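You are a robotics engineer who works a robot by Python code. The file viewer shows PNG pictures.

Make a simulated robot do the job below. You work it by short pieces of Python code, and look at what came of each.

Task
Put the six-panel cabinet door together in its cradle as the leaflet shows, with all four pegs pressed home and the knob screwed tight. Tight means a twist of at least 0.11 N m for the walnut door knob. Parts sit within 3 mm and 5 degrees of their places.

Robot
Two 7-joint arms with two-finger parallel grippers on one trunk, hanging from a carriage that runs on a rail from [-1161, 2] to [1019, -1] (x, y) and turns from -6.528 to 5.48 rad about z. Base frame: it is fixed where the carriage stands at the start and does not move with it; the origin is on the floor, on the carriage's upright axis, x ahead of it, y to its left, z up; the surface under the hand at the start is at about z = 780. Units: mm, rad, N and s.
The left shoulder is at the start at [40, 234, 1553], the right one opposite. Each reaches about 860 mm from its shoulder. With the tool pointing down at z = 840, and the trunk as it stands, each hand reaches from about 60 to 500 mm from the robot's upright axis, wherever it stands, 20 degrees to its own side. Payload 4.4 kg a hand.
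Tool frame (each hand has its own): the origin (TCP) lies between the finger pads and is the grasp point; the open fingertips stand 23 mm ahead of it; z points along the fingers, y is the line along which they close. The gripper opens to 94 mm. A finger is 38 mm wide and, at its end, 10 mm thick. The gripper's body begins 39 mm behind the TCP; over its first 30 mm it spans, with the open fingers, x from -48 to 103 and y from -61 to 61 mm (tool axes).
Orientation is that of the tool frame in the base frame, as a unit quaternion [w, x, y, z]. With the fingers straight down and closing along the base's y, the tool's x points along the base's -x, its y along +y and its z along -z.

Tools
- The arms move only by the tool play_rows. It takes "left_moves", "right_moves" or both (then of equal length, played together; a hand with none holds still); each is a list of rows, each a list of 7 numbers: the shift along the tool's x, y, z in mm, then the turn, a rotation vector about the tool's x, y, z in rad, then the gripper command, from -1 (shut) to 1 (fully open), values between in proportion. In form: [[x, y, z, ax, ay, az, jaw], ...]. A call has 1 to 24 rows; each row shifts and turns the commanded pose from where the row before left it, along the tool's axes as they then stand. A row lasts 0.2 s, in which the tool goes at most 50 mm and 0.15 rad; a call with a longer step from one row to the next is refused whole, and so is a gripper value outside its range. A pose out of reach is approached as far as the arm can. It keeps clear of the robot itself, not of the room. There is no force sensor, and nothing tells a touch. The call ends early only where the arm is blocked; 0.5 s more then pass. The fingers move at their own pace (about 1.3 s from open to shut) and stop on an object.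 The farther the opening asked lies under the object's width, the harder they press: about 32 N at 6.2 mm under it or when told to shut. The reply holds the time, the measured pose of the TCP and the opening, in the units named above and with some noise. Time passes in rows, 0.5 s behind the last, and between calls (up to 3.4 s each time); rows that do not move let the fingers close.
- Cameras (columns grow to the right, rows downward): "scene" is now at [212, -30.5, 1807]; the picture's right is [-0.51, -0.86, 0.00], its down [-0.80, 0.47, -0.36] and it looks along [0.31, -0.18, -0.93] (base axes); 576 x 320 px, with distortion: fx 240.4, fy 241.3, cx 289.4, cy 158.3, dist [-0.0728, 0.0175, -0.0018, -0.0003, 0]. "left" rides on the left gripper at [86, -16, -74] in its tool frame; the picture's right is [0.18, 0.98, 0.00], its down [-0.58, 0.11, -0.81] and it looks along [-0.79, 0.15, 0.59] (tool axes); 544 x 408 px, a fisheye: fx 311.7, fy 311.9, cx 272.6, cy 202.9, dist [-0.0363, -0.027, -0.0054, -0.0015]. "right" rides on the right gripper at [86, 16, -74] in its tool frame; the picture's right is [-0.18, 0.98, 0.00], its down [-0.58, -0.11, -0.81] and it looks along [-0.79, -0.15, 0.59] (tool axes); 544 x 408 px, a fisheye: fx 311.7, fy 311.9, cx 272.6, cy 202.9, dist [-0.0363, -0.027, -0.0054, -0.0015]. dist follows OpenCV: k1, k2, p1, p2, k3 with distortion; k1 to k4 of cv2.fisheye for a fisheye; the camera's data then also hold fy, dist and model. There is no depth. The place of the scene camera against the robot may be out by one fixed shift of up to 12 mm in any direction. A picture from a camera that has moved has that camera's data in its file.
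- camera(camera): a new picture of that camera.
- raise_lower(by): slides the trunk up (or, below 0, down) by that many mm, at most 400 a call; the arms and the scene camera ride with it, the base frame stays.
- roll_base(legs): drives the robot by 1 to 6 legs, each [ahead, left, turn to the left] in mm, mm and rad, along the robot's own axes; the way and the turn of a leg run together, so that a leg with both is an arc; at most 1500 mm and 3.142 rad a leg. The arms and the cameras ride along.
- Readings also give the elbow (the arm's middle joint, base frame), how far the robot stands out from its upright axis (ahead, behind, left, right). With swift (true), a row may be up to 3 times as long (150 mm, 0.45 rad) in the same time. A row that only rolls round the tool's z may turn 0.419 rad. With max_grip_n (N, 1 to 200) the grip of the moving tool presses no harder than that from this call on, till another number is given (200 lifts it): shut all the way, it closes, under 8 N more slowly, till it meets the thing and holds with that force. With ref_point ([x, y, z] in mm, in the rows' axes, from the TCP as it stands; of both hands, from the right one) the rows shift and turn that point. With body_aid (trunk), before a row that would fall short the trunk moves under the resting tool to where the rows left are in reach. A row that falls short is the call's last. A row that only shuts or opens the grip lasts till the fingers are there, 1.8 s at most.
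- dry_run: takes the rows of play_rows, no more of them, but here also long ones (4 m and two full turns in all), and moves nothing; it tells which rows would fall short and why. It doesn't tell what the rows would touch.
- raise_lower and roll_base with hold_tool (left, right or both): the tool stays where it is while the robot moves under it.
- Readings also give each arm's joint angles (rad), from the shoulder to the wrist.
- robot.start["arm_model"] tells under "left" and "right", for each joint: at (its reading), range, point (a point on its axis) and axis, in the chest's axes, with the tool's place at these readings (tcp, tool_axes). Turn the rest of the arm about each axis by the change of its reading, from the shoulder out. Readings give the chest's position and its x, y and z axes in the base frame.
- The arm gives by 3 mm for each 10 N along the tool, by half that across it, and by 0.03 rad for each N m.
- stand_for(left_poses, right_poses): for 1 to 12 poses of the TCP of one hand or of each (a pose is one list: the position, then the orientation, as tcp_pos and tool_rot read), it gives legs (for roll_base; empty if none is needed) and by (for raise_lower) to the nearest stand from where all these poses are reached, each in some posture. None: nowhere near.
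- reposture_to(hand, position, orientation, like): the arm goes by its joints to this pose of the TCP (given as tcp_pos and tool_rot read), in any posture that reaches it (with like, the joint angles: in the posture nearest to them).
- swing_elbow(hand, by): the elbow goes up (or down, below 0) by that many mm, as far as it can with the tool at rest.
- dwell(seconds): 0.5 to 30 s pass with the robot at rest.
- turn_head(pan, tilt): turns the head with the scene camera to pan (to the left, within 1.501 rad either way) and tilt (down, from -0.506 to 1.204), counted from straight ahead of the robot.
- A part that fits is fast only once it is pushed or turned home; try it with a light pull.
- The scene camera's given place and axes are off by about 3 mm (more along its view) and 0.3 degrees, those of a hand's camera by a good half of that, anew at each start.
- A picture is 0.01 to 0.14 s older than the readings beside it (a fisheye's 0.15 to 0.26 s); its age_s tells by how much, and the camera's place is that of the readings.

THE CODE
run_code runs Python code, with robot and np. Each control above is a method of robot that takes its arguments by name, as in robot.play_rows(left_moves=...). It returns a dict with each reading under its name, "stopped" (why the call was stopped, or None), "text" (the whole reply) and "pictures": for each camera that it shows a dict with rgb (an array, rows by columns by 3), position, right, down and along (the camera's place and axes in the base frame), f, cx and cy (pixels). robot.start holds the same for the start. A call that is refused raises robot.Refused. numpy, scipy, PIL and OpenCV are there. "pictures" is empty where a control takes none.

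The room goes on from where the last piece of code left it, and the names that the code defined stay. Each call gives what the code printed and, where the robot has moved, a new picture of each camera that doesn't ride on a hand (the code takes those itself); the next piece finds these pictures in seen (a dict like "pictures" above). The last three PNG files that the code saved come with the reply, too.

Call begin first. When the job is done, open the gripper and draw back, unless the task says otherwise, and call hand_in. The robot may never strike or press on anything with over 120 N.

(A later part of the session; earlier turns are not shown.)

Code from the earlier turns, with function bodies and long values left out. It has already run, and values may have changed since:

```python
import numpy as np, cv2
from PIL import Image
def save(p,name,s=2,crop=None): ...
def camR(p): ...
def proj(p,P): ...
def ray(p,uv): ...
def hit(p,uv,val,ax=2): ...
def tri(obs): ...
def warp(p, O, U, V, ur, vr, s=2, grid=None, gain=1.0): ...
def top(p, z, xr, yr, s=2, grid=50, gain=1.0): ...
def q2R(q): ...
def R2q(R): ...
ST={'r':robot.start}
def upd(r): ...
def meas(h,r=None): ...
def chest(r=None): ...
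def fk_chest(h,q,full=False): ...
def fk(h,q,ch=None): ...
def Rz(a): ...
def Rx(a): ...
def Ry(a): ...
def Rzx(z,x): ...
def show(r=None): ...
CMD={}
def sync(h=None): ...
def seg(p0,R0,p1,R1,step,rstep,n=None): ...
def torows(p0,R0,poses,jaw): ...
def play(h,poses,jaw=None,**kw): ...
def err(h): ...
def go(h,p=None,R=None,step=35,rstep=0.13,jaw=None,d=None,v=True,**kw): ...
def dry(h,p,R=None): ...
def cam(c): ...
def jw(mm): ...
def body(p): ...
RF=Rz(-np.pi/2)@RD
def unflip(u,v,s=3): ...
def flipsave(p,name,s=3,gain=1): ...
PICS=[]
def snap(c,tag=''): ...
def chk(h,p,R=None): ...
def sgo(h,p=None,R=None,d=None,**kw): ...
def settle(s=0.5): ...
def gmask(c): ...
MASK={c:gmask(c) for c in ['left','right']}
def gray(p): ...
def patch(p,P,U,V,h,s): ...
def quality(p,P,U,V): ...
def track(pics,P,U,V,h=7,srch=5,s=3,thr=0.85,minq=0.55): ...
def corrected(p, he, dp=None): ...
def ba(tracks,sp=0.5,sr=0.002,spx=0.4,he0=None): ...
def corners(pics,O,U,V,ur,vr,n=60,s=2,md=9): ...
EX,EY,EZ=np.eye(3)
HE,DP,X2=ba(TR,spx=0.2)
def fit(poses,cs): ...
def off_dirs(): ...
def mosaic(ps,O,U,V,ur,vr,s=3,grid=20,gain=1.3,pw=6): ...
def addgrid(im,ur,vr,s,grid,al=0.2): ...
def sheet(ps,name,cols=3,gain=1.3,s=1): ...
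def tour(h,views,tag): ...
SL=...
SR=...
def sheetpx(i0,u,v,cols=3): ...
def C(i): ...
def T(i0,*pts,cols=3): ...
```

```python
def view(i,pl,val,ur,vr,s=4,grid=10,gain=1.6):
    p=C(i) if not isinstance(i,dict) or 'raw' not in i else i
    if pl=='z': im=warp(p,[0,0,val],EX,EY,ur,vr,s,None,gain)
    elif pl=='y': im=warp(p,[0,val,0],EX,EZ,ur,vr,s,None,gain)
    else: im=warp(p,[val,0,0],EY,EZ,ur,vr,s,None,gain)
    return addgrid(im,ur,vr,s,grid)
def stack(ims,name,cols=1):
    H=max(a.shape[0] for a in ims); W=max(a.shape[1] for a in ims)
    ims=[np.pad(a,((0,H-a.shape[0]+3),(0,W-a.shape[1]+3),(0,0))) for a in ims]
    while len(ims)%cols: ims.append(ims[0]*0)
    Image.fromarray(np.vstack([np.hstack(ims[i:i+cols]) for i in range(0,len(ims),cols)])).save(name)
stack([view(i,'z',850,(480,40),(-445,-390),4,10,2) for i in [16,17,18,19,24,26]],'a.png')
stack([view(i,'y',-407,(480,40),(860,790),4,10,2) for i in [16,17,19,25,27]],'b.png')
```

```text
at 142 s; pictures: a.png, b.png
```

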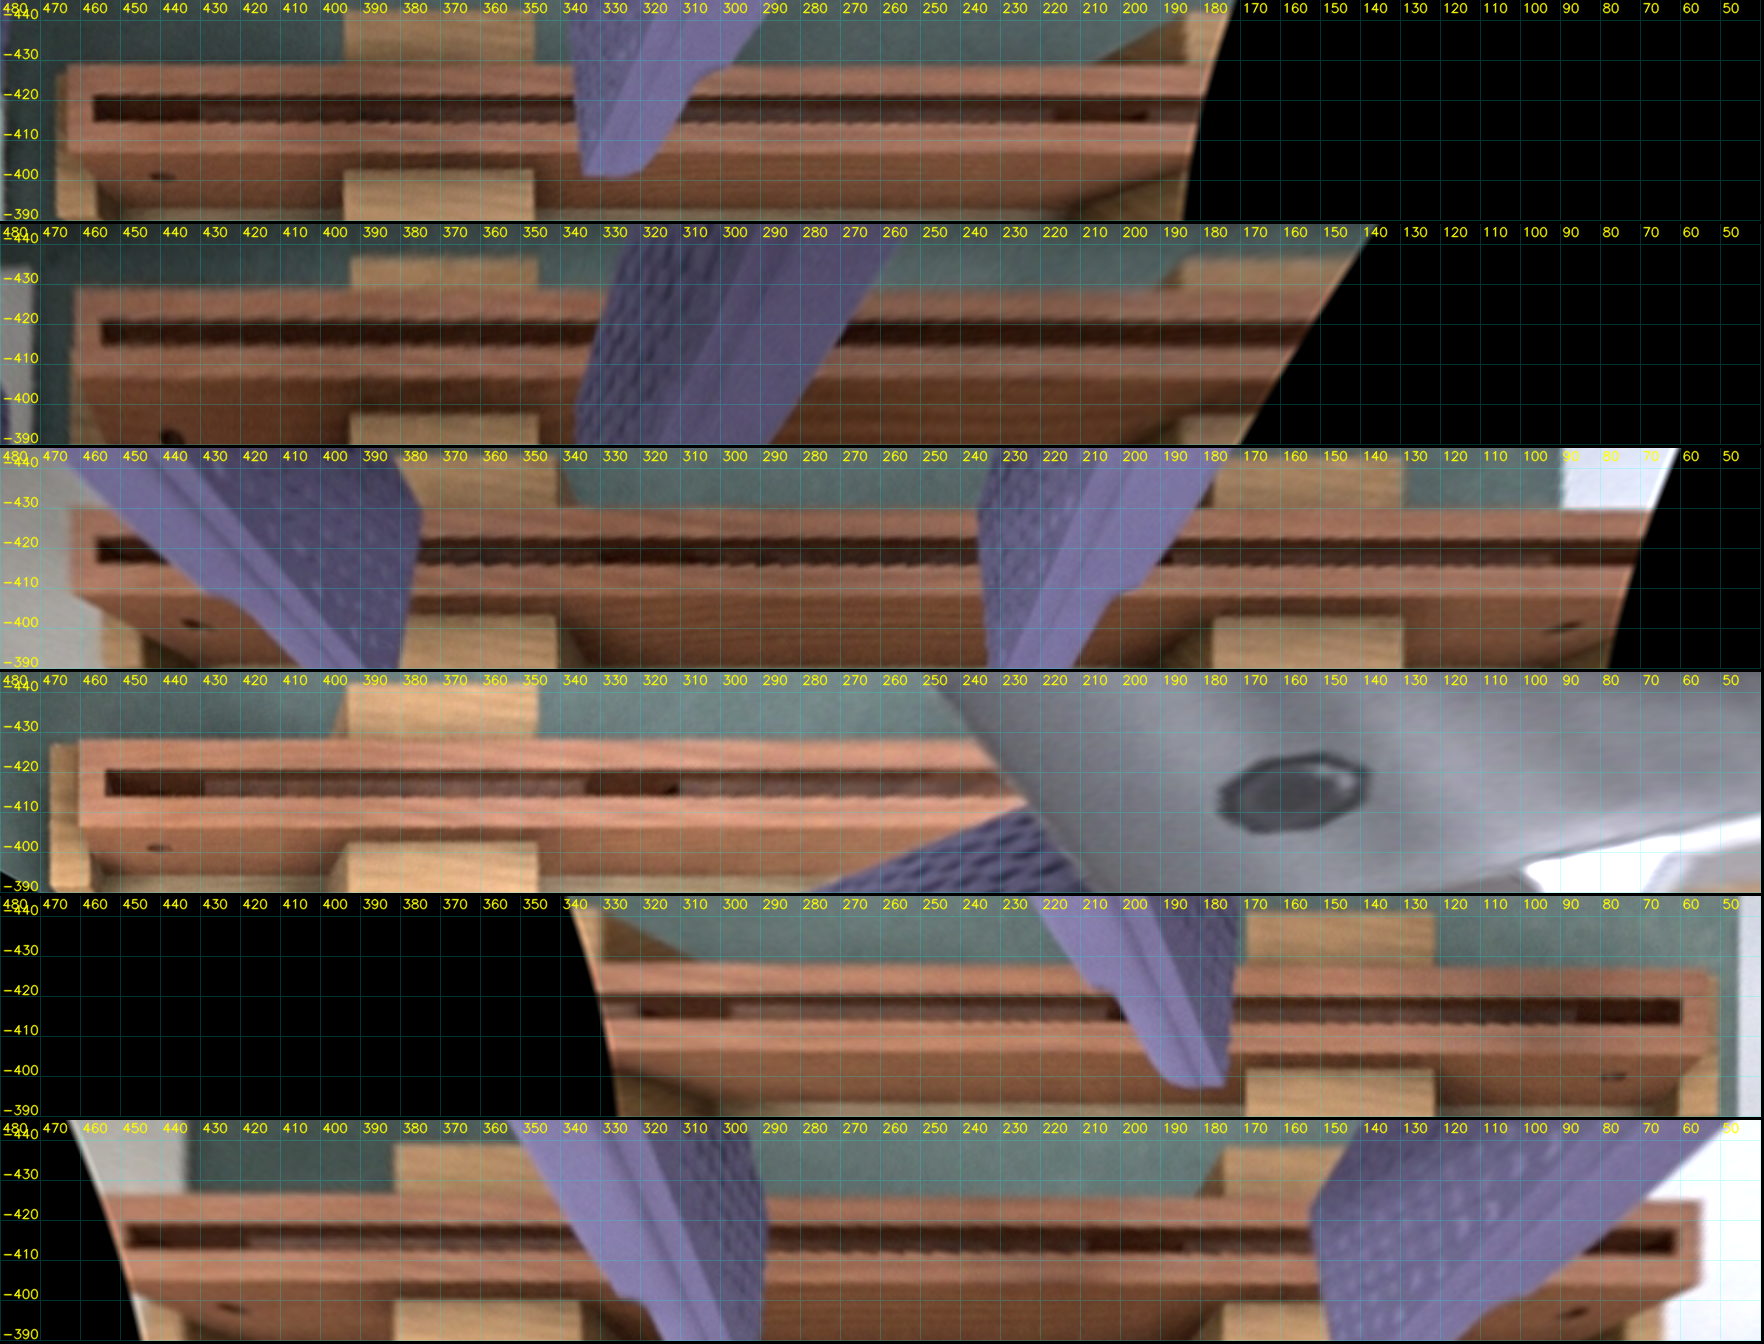

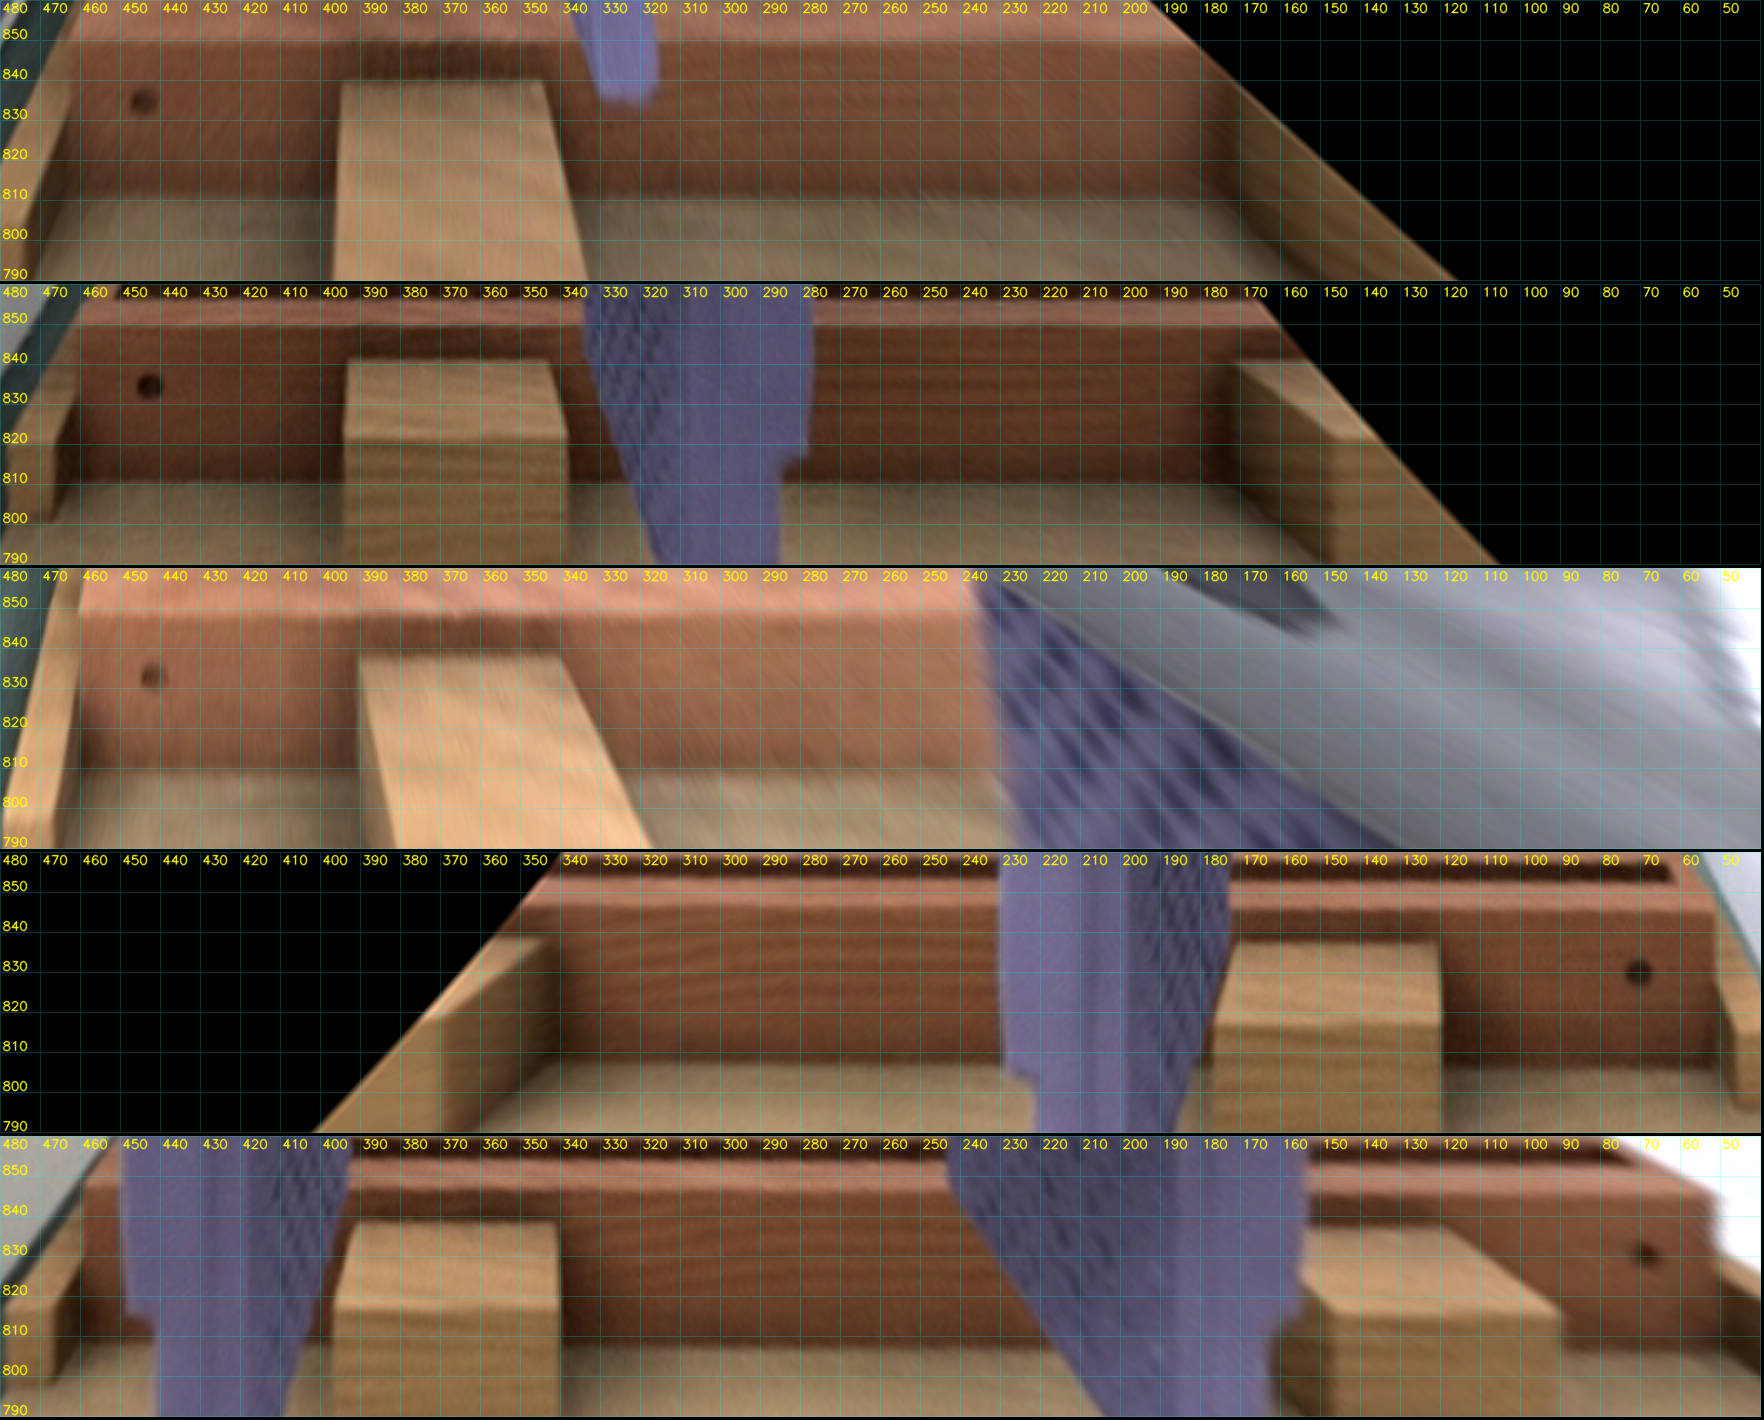

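```python
lib4=r'''
from scipy.ndimage import map_coordinates, gaussian_filter1d
class M:
    def __init__(s): s.seg=[]; s.box=[]
    def line(s,a,b,F=None):
        a=np.array(a,float); b=np.array(b,float)
        if F is not None: a=F[0]+F[1]@a; b=F[0]+F[1]@b
        s.seg.append((a,b))
    def rect(s,ax,val,r1,r2,F=None):
        o=[k for k in range(3) if k!=ax]; pts=[]
        for a,b in [(0,0),(1,0),(1,1),(0,1)]:
            p=[0,0,0]; p[ax]=val; p[o[0]]=r1[a]; p[o[1]]=r2[b]; pts.append(p)
        for k in range(4): s.line(pts[k],pts[(k+1)%4],F)
    def circ(s,c,ax,r,F=None,n=12):
        o=[k for k in range(3) if k!=ax]; pts=[]; r=r/np.cos(np.pi/n)
        for k in range(n):
            p=np.array(c,float); p[o[0]]+=r*np.cos(2*np.pi*k/n); p[o[1]]+=r*np.sin(2*np.pi*k/n); pts.append(p)
        for k in range(n): s.line(pts[k],pts[(k+1)%n],F)
    def cube(s,xr,yr,zr,F=None,edges=True,solid=True):
        F=F or (np.zeros(3),np.eye(3))
        if solid: s.box.append((F[0],F[1],np.array([min(xr),min(yr),min(zr)],float),np.array([max(xr),max(yr),max(zr)],float)))
        if edges:
            s.rect(2,zr[0],xr,yr,F); s.rect(2,zr[1],xr,yr,F)
            for x in xr:
                for y in yr: s.line([x,y,zr[0]],[x,y,zr[1]],F)
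def hidden(boxes,c,P,shr=0.25):
    h=np.zeros(len(P),bool)
    for t,R,lo,hi in boxes:
        o=(c-t)@R; d=(P-c)@R; d=np.where(np.abs(d)<1e-9,1e-9,d)
        a=(lo+shr-o)/d; b=(hi-shr-o)/d; t0=np.minimum(a,b).max(1); t1=np.maximum(a,b).min(1)
        h|=(t0<t1)&(t1>0)&(t0<1)
    return h
def pmask(p):
    if 'mask' in p: return p['mask']
    return MASK[p['cam']] if p['cam']!='scene' else np.full(p['rgb'].shape[:2],255,np.uint8)
def samples(m,p,dpx=5,margin=1.2):
    S=np.array(m.seg); idx=[]; ts=[]
    uv=proj(p,S[:,0,None]+(S[:,1]-S[:,0])[:,None]*np.linspace(0,1,9)[None,:,None]); L=np.linalg.norm(S[:,1]-S[:,0],axis=1)
    dist=np.linalg.norm(S.mean(1)-p['position'],axis=1)
    for k in range(len(S)):
        ok=uv[k,:,0]>-1e3
        if ok.sum()<2: continue
        lp=np.linalg.norm(np.diff(uv[k][ok],axis=0),axis=1).sum(); n=int(max(1,min(lp/dpx,120)))
        mg=min(0.5,margin/max(L[k],1e-6)); t=mg+(1-2*mg)*(np.arange(n)+.5)/n
        idx+= [k]*n; ts+=list(t)
    idx=np.array(idx,int); ts=np.array(ts)
    if len(idx)==0: return idx,ts
    P=S[idx,0]+(S[idx,1]-S[idx,0])*ts[:,None]; uv=proj(p,P); mk=pmask(p); H,W=mk.shape
    ok=(uv[:,0]>3)&(uv[:,0]<W-4)&(uv[:,1]>3)&(uv[:,1]<H-4)
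    ok[ok]=mk[np.round(uv[ok,1]).astype(int),np.round(uv[ok,0]).astype(int)]>0
    ok[ok]=~hidden(m.box,p['position'],P[ok])
    return idx[ok],ts[ok]
def search(m,p,rad,thr=2.0,dpx=5):
    idx,ts=samples(m,p,dpx)
    if len(idx)==0: return None
    S=np.array(m.seg); D=S[idx,1]-S[idx,0]; P=S[idx,0]+D*ts[:,None]; D/=np.linalg.norm(D,axis=1,keepdims=True)
    uv=proj(p,P); tg=proj(p,P+D*0.3)-uv; tg/=np.linalg.norm(tg,axis=1,keepdims=True)+1e-12; nr=np.stack([-tg[:,1],tg[:,0]],1)
    s=np.arange(-rad-2,rad+2.01,0.25); a=np.array([-2,-1,0,1,2.])
    Q=uv[:,None,None]+nr[:,None,None]*s[None,:,None,None]+tg[:,None,None]*a[None,None,:,None]
    Q=Q.reshape(len(uv),-1,2).astype(np.float32); im=p['rgb'].astype(np.float32)
    v=cv2.remap(im,Q[...,0],Q[...,1],cv2.INTER_CUBIC).reshape(len(uv),len(s),len(a),3).mean(2)
    g=np.linalg.norm(gaussian_filter1d(v,2.0,axis=1,order=1),axis=2)*4
    pk=np.zeros(g.shape,bool); pk[:,1:-1]=(g[:,1:-1]>g[:,:-2])&(g[:,1:-1]>=g[:,2:]); pk&=np.abs(s)<=rad
    sc=np.sqrt(g)*pk*np.exp(-0.5*(s/(rad*0.7))**2); j=np.clip(sc.argmax(1),1,len(s)-2); r=np.arange(len(j)); gm=g[r,j]
    den=g[r,j-1]+g[r,j+1]-2*gm; off=s[j]+0.25*np.clip(0.5*(g[r,j-1]-g[r,j+1])/np.where(den<-1e-9,den,-1e-9),-1,1)
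    ok=(sc.max(1)>0)&(gm>thr)
    if not ok.any(): return None
    return idx[ok],ts[ok],(uv+nr*off[:,None])[ok],nr[ok],np.minimum(1,gm[ok]/10)
def efit(model,par,pics,rads=(5,3,2,1.5),sp=0.4,sr=0.0012,he=None,spx=0.5,v=True,perpic=False,store=False):
    # par: name -> (value, prior sd); he: cameras whose mount is fitted too
    names=list(par); v0=np.array([par[k][0] for k in names],float); sd=np.array([par[k][1] for k in names],float); he=he or []
    pics=[PICS[i] if not isinstance(i,dict) else PICS[i['id']] for i in pics]
    nm=len(names); nh=6*len(he); x=np.zeros(nm+nh+6*len(pics)); hs=np.array([3,3,3,.005,.005,.005]); ps=np.array([sp]*3+[sr]*3)
    def pv(x): return dict(zip(names,v0+x[:nm]*sd))
    def hv(x,c): return HE[c]+(x[nm+6*he.index(c):nm+6*he.index(c)+6]*hs if c in he else 0)
    def pc(x,k): p=pics[k]; return corrected(p,hv(x,p['cam']),x[nm+nh+6*k:nm+nh+6*k+6]*ps)
    def mods(x):
        if perpic: return [model(pv(x),p) for p in pics]
        m=model(pv(x)); return [m]*len(pics)
    def segs(x):
        ms=mods(x)
        if perpic: return [np.array(m.seg) for m in ms]
        return [np.array(ms[0].seg)]*len(pics)
    def res(S,p,o): P=S[o[0],0]+(S[o[0],1]-S[o[0],0])*o[1][:,None]; return ((proj(p,P)-o[2])*o[3]).sum(1)
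    for rad in rads:
        ms=mods(x); obs=[search(ms[k],pc(x,k),rad) for k in range(len(pics))]
        for it in range(3):
            S=segs(x); dS=[]
            for j in range(nm): y=x.copy(); y[j]+=1e-4; dS.append(segs(y))
            A=np.eye(len(x)); b=-x.copy(); st=[]
            for k,o in enumerate(obs):
                if o is None: st.append((pics[k]['id'],0,0,0)); continue
                p=pc(x,k); e=res(S[k],p,o); cols=list(range(nm)); J=[(res(dS[j][k],p,o)-e)/1e-4 for j in range(nm)]
                cc=list(range(nm+nh+6*k,nm+nh+6*k+6))
                if pics[k]['cam'] in he: h0=nm+6*he.index(pics[k]['cam']); cc+=list(range(h0,h0+6))
                for j in cc: y=x.copy(); y[j]+=1e-3; J.append((res(S[k],pc(y,k),o)-e)/1e-3)
                cols+=cc; J=np.array(J).T; c=max(0.4,rad/4); w=o[4]/(1+(e/c)**2)/spx**2
                cnt=np.bincount(o[0]); w=w/(1+cnt[o[0]]/8)
                A[np.ix_(cols,cols)]+=J.T@(J*w[:,None]); b[cols]-=J.T@(w*e); st.append((pics[k]['id'],len(e),round(float(np.median(np.abs(e))),2)))
            x=x+np.linalg.solve(A,b)
    cov=np.linalg.inv(A); out=pv(x); s=np.sqrt(np.diag(cov)); dps={p['id']:x[nm+nh+6*k:nm+nh+6*k+6]*ps for k,p in enumerate(pics)}
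    if v:
        print('  '.join(('%s=%.2f(%.2f)' if sd[j]>0.25 else '%s=%.4f(%.4f)')%(k,out[k],s[j]*sd[j]) for j,k in enumerate(names)))
        for k,t in enumerate(st): print('   pic',t,'dp',np.round(dps[t[0]][:3],2),np.round(dps[t[0]][3:]*1000,1))
        for c in he: h0=nm+6*he.index(c); print(c,np.round(hv(x,c),4).tolist(),np.round(s[h0:h0+6]*hs,4).tolist())
    cams=[pc(x,k) for k in range(len(pics))]
    if store:
        for c in he: HE[c]=hv(x,c)
        DP.update(dps)
    return out,cams,mods(x)
def overlay(m,p,s=3,gain=1.5,crop=None,flip=True,col=(0,255,0),auto=None):
    im=cv2.resize(np.clip(p['rgb']*float(gain),0,255).astype(np.uint8),None,fx=s,fy=s,interpolation=cv2.INTER_CUBIC)
    idx,ts=samples(m,p,2.0,0.1); S=np.array(m.seg)
    if len(idx):
        uv=proj(p,S[idx,0]+(S[idx,1]-S[idx,0])*ts[:,None])
        for u in (uv+0.5)*s-0.5: cv2.circle(im,(int(round(u[0]*8)),int(round(u[1]*8))),5,col,-1,cv2.LINE_AA,3)
    if auto is not None:
        c=proj(p,np.array(auto[0],float)); w=auto[1]; h=auto[2] if len(auto)>2 else w; crop=(c[0]-w,c[1]-h,c[0]+w,c[1]+h)
    if crop is not None: im=np.array(Image.fromarray(im).crop([int(t*s) for t in crop]))
    return im[::-1,::-1].copy() if flip and p['cam']!='scene' else im
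'''
open('lib4.py','w').write(lib4); exec(lib4)
def cradle(v,m=None,edges=True):
    m=m or M(); F=(np.array([v['x'],v['y'],v['z']]),Rz(v['yaw'])); L=v['L']/2; t=v['t']/2; g=v['g']/2
    m.cube((-L,L),(-t,t),(-v['w'],0),F,edges)
    for sg in (-1,1):
        if edges: m.circ([sg*v['hx'],t,-v['hz']],1,v['hr'],F)
        for sy in (-1,1): m.cube((sg*v['b0'],sg*v['b1']),(sy*t,sy*v['by']),(-v['w'],v['bz']),F,edges)
        m.cube((sg*L,sg*(L+8)),(-22,22),(-v['w'],-15),F,False)
    if edges: m.rect(2,0,(-v['gl'],v['gl']),(-g,g),F)
    m.cube((-L-8,L+8),(-v['by'],v['by']),(-70,-v['w']),F,False)
    return m
par=dict(x=(258.3,3),y=(-418,3),z=(850,3),yaw=(0,.01),L=(406.5,2),t=(22,1),g=(6.6,1),w=(40,1),hx=(184.3,1),hz=(16,1),hr=(3.2,.5),b0=(85,2),b1=(135,2),by=(27,3),bz=(-9,2),gl=(196.8,1))
v,cams,ms=efit(cradle,par,[16,17,18,19,20],rads=(4,3,2,1.5))
stack([overlay(ms[0],c,3,1.7,(0,0,544,240)) for c in cams[:2]],'a.png')
par2={k:(v[k],par[k][1]) for k in par}
v,cams,ms=efit(cradle,par2,[16,17,18,19,20,24,25,26,27,28,29,30,31,35],rads=(7,5,4,3,2,1.5,1.5),he=['right'],store=True)
stack([overlay(ms[0],c,3,1.7,(0,0,544,240)) for c in [cams[5],cams[9]]],'b.png')
CR=v
```

```text
x=258.20(0.35)  y=-417.46(0.33)  z=850.82(0.43)  yaw=-0.0008(0.0007)  L=406.17(0.91)  t=22.06(0.11)  g=6.84(0.11)  w=39.07(0.18)  hx=184.04(0.42)  hz=15.22(0.19)  hr=3.03(0.10)  b0=85.08(0.21)  b1=134.71(0.31)  by=29.75(0.09)  bz=-8.39(0.11)  gl=196.66(0.46)
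   pic (16, 337, 0.14) dp [-1.11 -0.05  0.06] [ 0.2  2.  -0.5]
   pic (17, 308, 0.16) dp [-0.05 -0.04  0.44] [-0.5  0.3 -0.2]
   pic (18, 405, 0.16) dp [ 0.1   0.61 -0.38] [ 1.7 -0.1  0.9]
   pic (19, 298, 0.14) dp [ 0.83 -0.49 -0.01] [-0.6 -1.5  0.6]
   pic (20, 242, 0.11) dp [ 0.23 -0.05 -0.13] [ 0.3 -0.7 -0. ]
x=257.85(0.18)  y=-417.93(0.20)  z=850.42(0.30)  yaw=-0.0011(0.0006)  L=406.79(0.49)  t=22.11(0.07)  g=6.75(0.07)  w=39.13(0.11)  hx=184.50(0.22)  hz=15.22(0.13)  hr=3.01(0.06)  b0=85.25(0.11)  b1=134.98(0.15)  by=29.82(0.05)  bz=-8.37(0.07)  gl=197.03(0.26)
   pic (16, 337, 0.16) dp [-1.18 -0.29  0.02] [-0.1  2.  -0.7]
   pic (17, 308, 0.16) dp [-0.11 -0.11  0.41] [-0.5  0.2 -0.4]
   pic (18, 407, 0.16) dp [-0.07  0.42 -0.43] [1.5 0.3 0.5]
   pic (19, 298, 0.16) dp [ 0.81 -0.75 -0.03] [-1.  -1.5  0.5]
   pic (20, 243, 0.14) dp [ 0.2  -0.18 -0.08] [ 0.  -0.7 -0.1]
   pic (24, 332, 0.15) dp [-0.14  0.2  -0.12] [0.5 0.2 0.3]
   pic (25, 304, 0.21) dp [ 0.18 -1.12  0.31] [-1.9  0.3  0.4]
   pic (26, 421, 0.15) dp [ 0.64 -0.32  0.58] [-0.8 -0.9 -0.1]
   pic (27, 345, 0.22) dp [ 0.01 -0.37  0.38] [-1.   0.8 -0.1]
   pic (28, 293, 0.14) dp [-0.02 -1.09  0.16] [-1.7 -0.  -0. ]
   pic (29, 230, 0.16) dp [-0.1   0.54 -0.16] [1.3 0.5 0.7]
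   pic (30, 266, 0.14) dp [-0.37  0.6  -0.18] [1.3 0.5 0.5]
   pic (31, 247, 0.76) dp [-0.07  1.99 -0.62] [ 3.6 -0.1 -1.7]
   pic (35, 170, 0.22) dp [ 0.22  0.5  -0.23] [ 1.3 -0.9  0.4]
right [1.776, 2.1469, -1.7586, 0.0013, 0.0015, -0.0026] [0.3154, 0.3587, 0.2682, 0.0013, 0.001, 0.0007]
at 142 s; pictures: a.png, b.png
```

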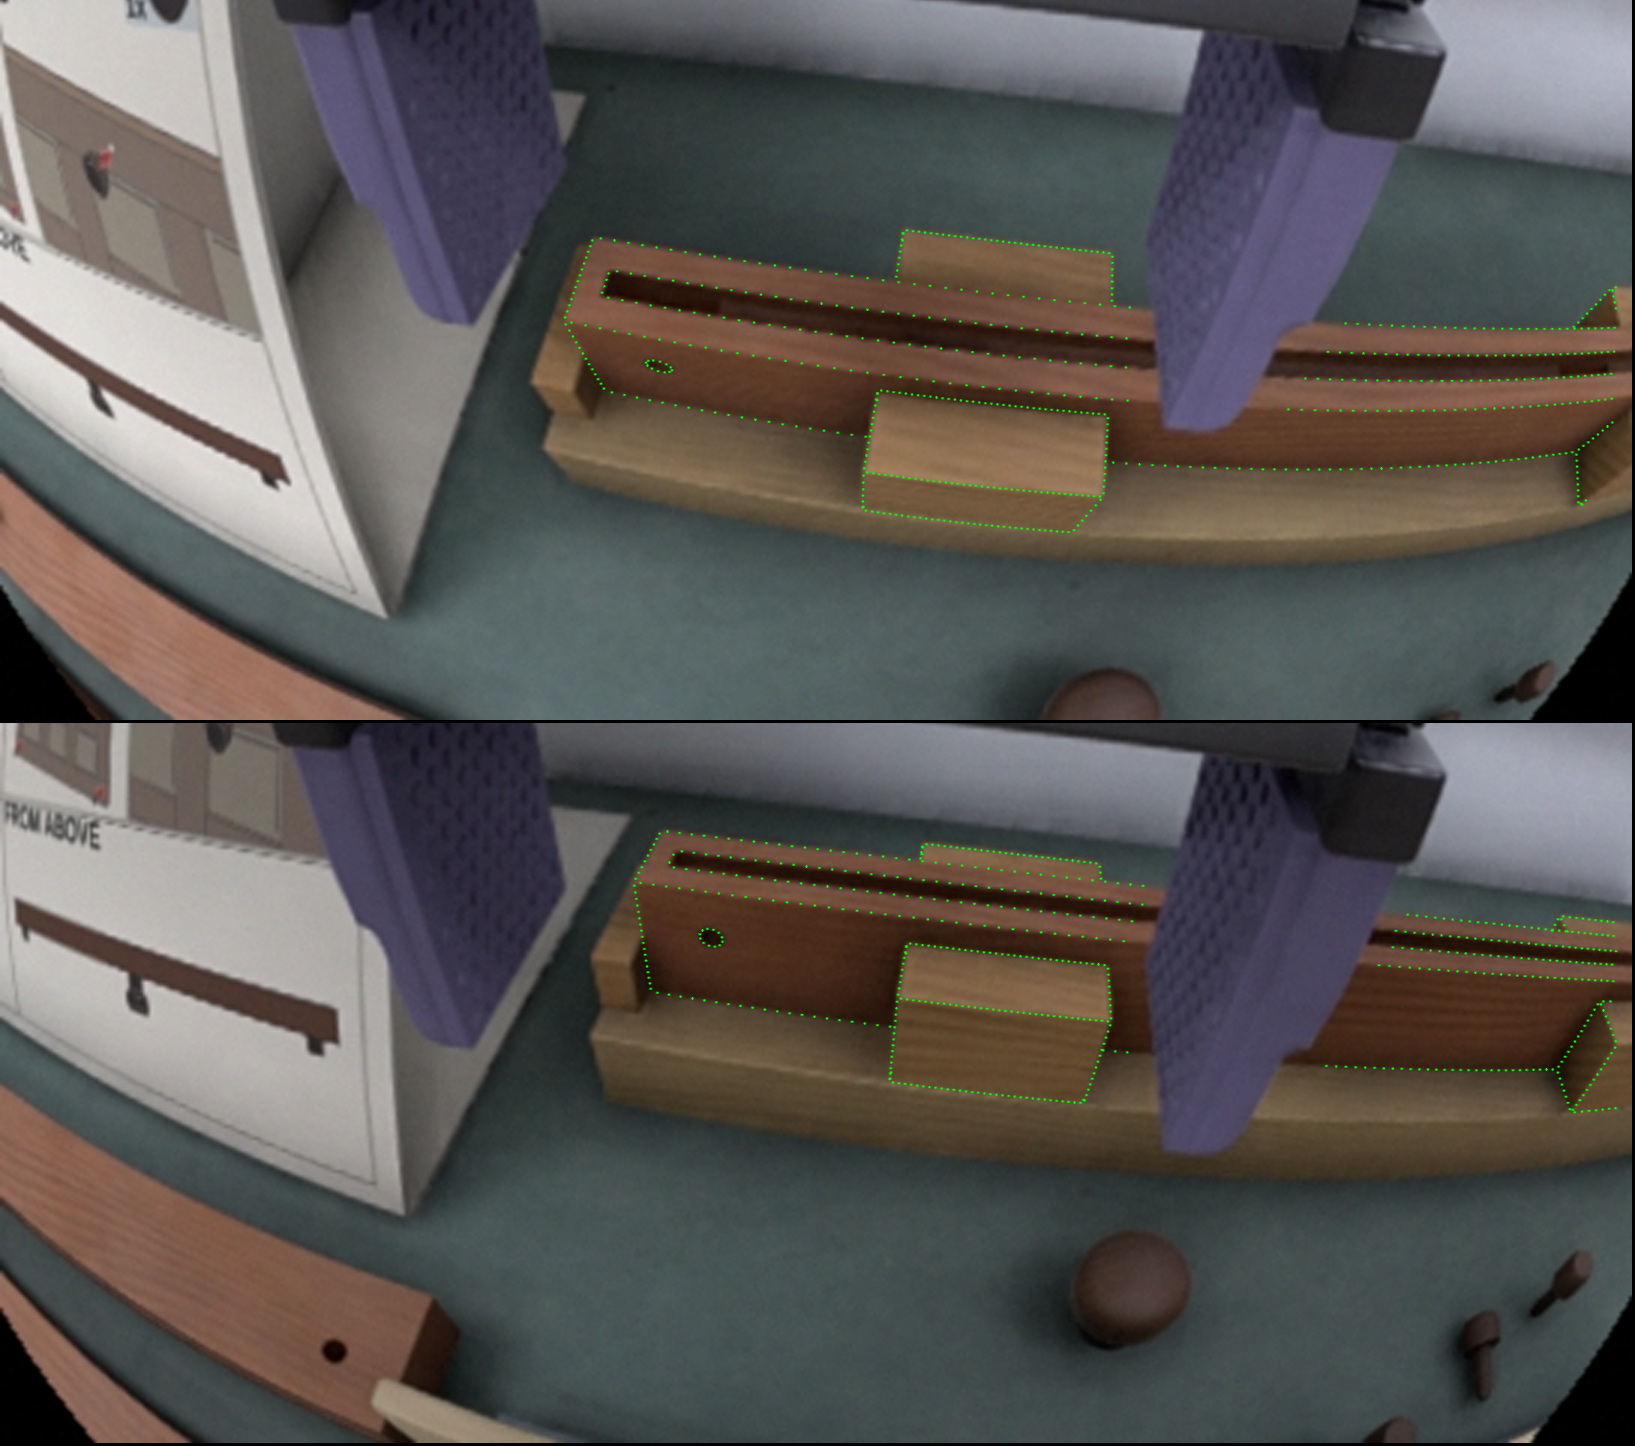

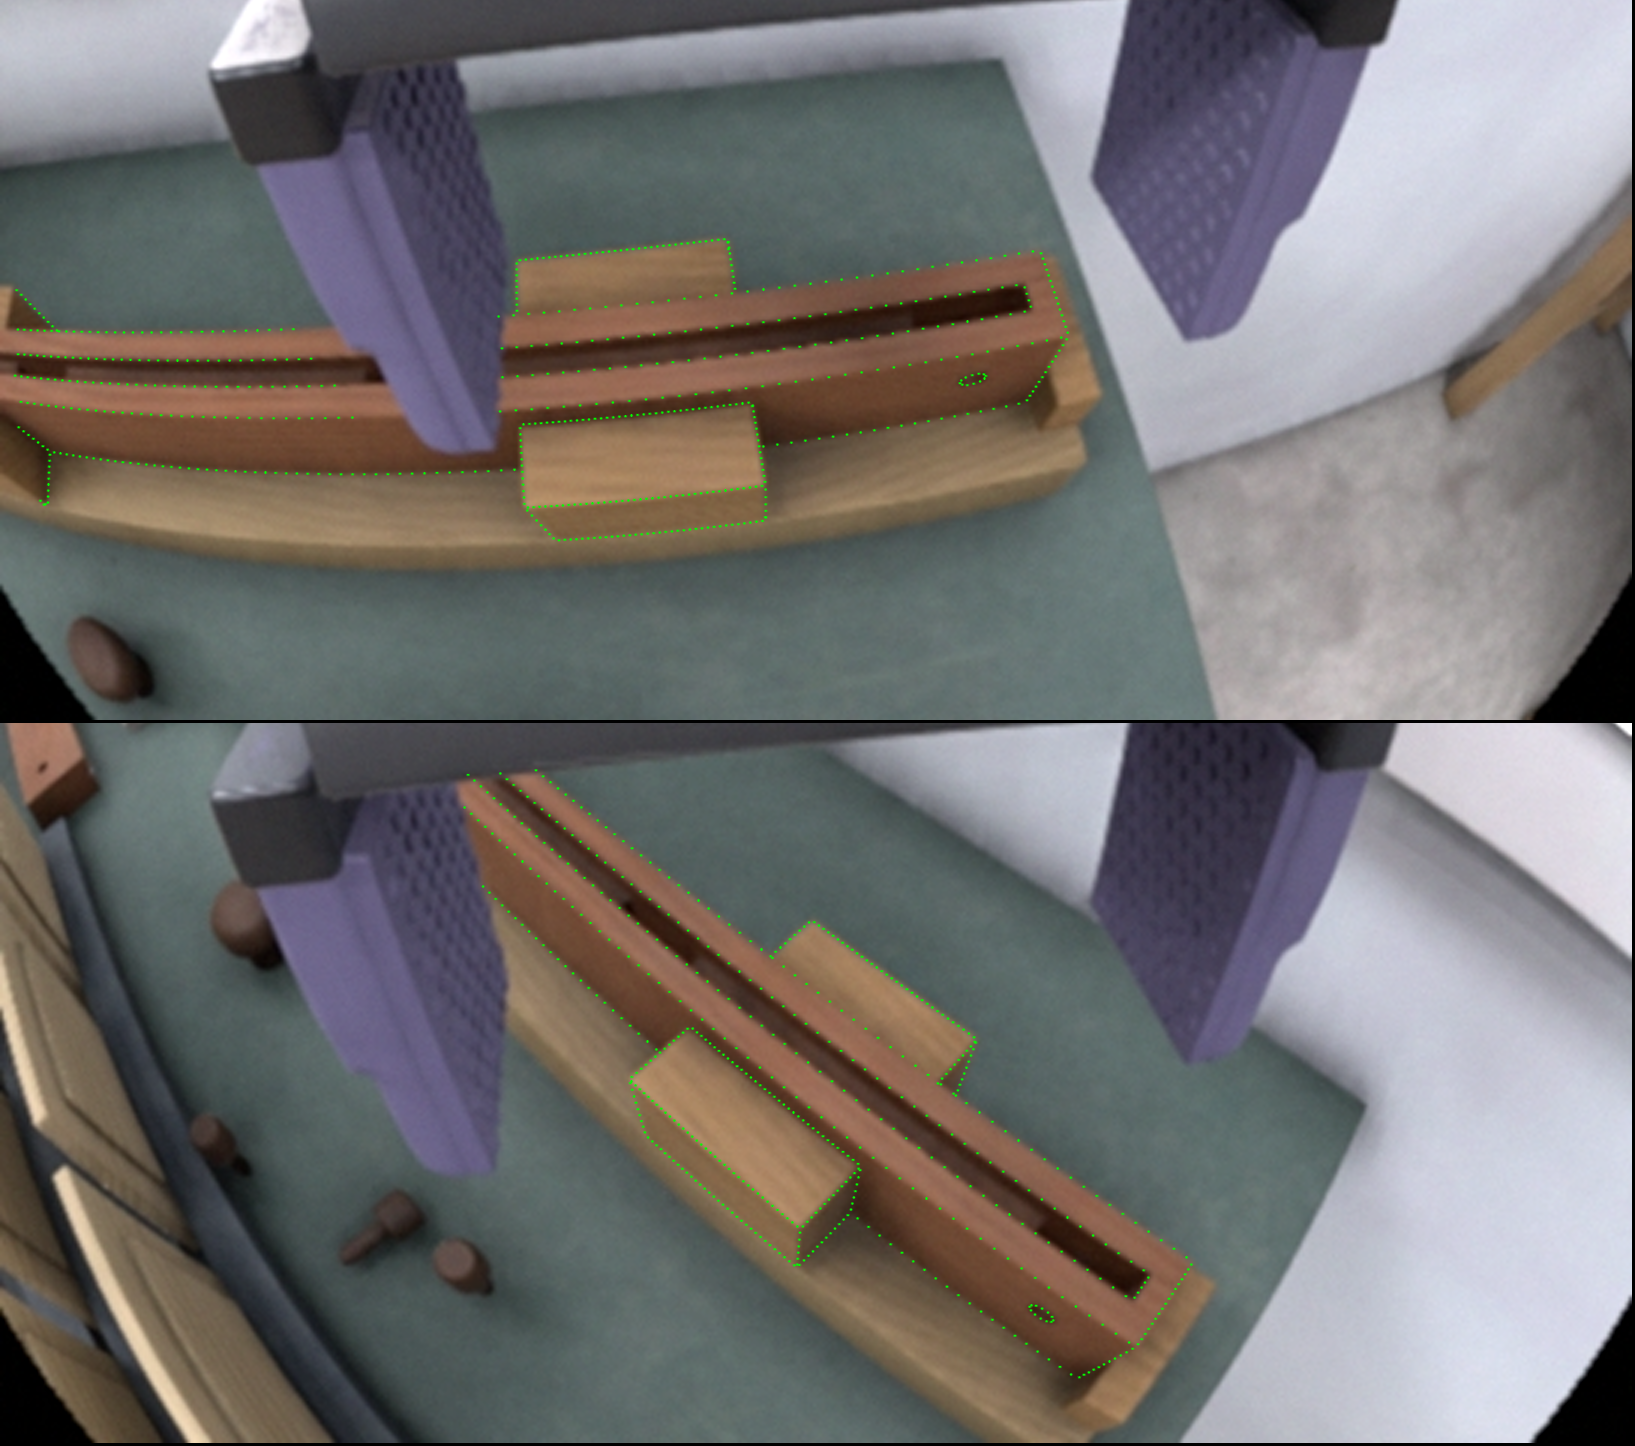

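```python
sgo('left',[470,-270,940],RF)
o=tour('right',[([230,-250,1010],1.57,-0.75)],'hand')
pl=meas('left')
a=view(o[0]['id'],'x',470,(-130,-400),(1180,890),3.2,20,1.2)
sgo('left',[470,-270,940],Rz(1.2)@RF)
o2=tour('right',[([230,-250,1010],1.57,-0.75)],'hand')
sgo('left',[470,-270,940],Rz(-1.57)@RF); settle(); o3=snap('right')
b=view(o3['id'],'x',470,(-130,-400),(1180,890),3.2,20,1.2)
stack([a,b],'a.png',2)
sheet([o[0],o2[0],o3],'b.png',3,1.2); show()
```

```text
left cmd [ 470. -270.  940.] err [-1.6  2.7 -1.2] [ 0.     0.    -0.001] open 94.0
right cmd [ 230. -250. 1010.] err [1.7 0.9 0.1] [ 0.003 -0.004 -0.   ] open 94.3
   36 [0.049, 0.597, -0.958, 2.077, 0.803, -0.958, -0.653] [-152.1, -78.9, 1149.7]
left cmd [ 470. -270.  940.] err [-1.   1.3 -0.4] [-0.001  0.004  0.003] open 94.0
right cmd [ 230. -250. 1010.] err [1.4 0.6 0.2] [ 0.003 -0.002 -0.   ] open 94.3
   37 [0.047, 0.597, -0.958, 2.075, 0.803, -0.956, -0.654] [-152.7, -77.9, 1152.5]
left cmd [ 470. -270.  940.] err [-0.5  2.1 -1.4] [-0.     0.008  0.001] open 94.0
left [469.3, -268.4, 938.9] [0.0, 1.0, 0.003, -0.004] open 94.0 q [0.873, 0.773, -1.988, 1.977, 0.632, -1.065, 0.007] elb [744.7, -249.7, 1280.9]
right [231.4, -249.4, 1010.3] [0.367, 0.001, 0.93, 0.001] open 94.3 q [0.047, 0.597, -0.958, 2.073, 0.803, -0.955, -0.654] elb [-152.7, -77.9, 1152.5]
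base [268.3, -1.7, -1.562] chest [266.6, -0.9, 1474.1] out [334.0, 94.0, 552.0, 503.0] t 155.2 stopped None
at 155 s; pictures: scene, a.png, b.png
```

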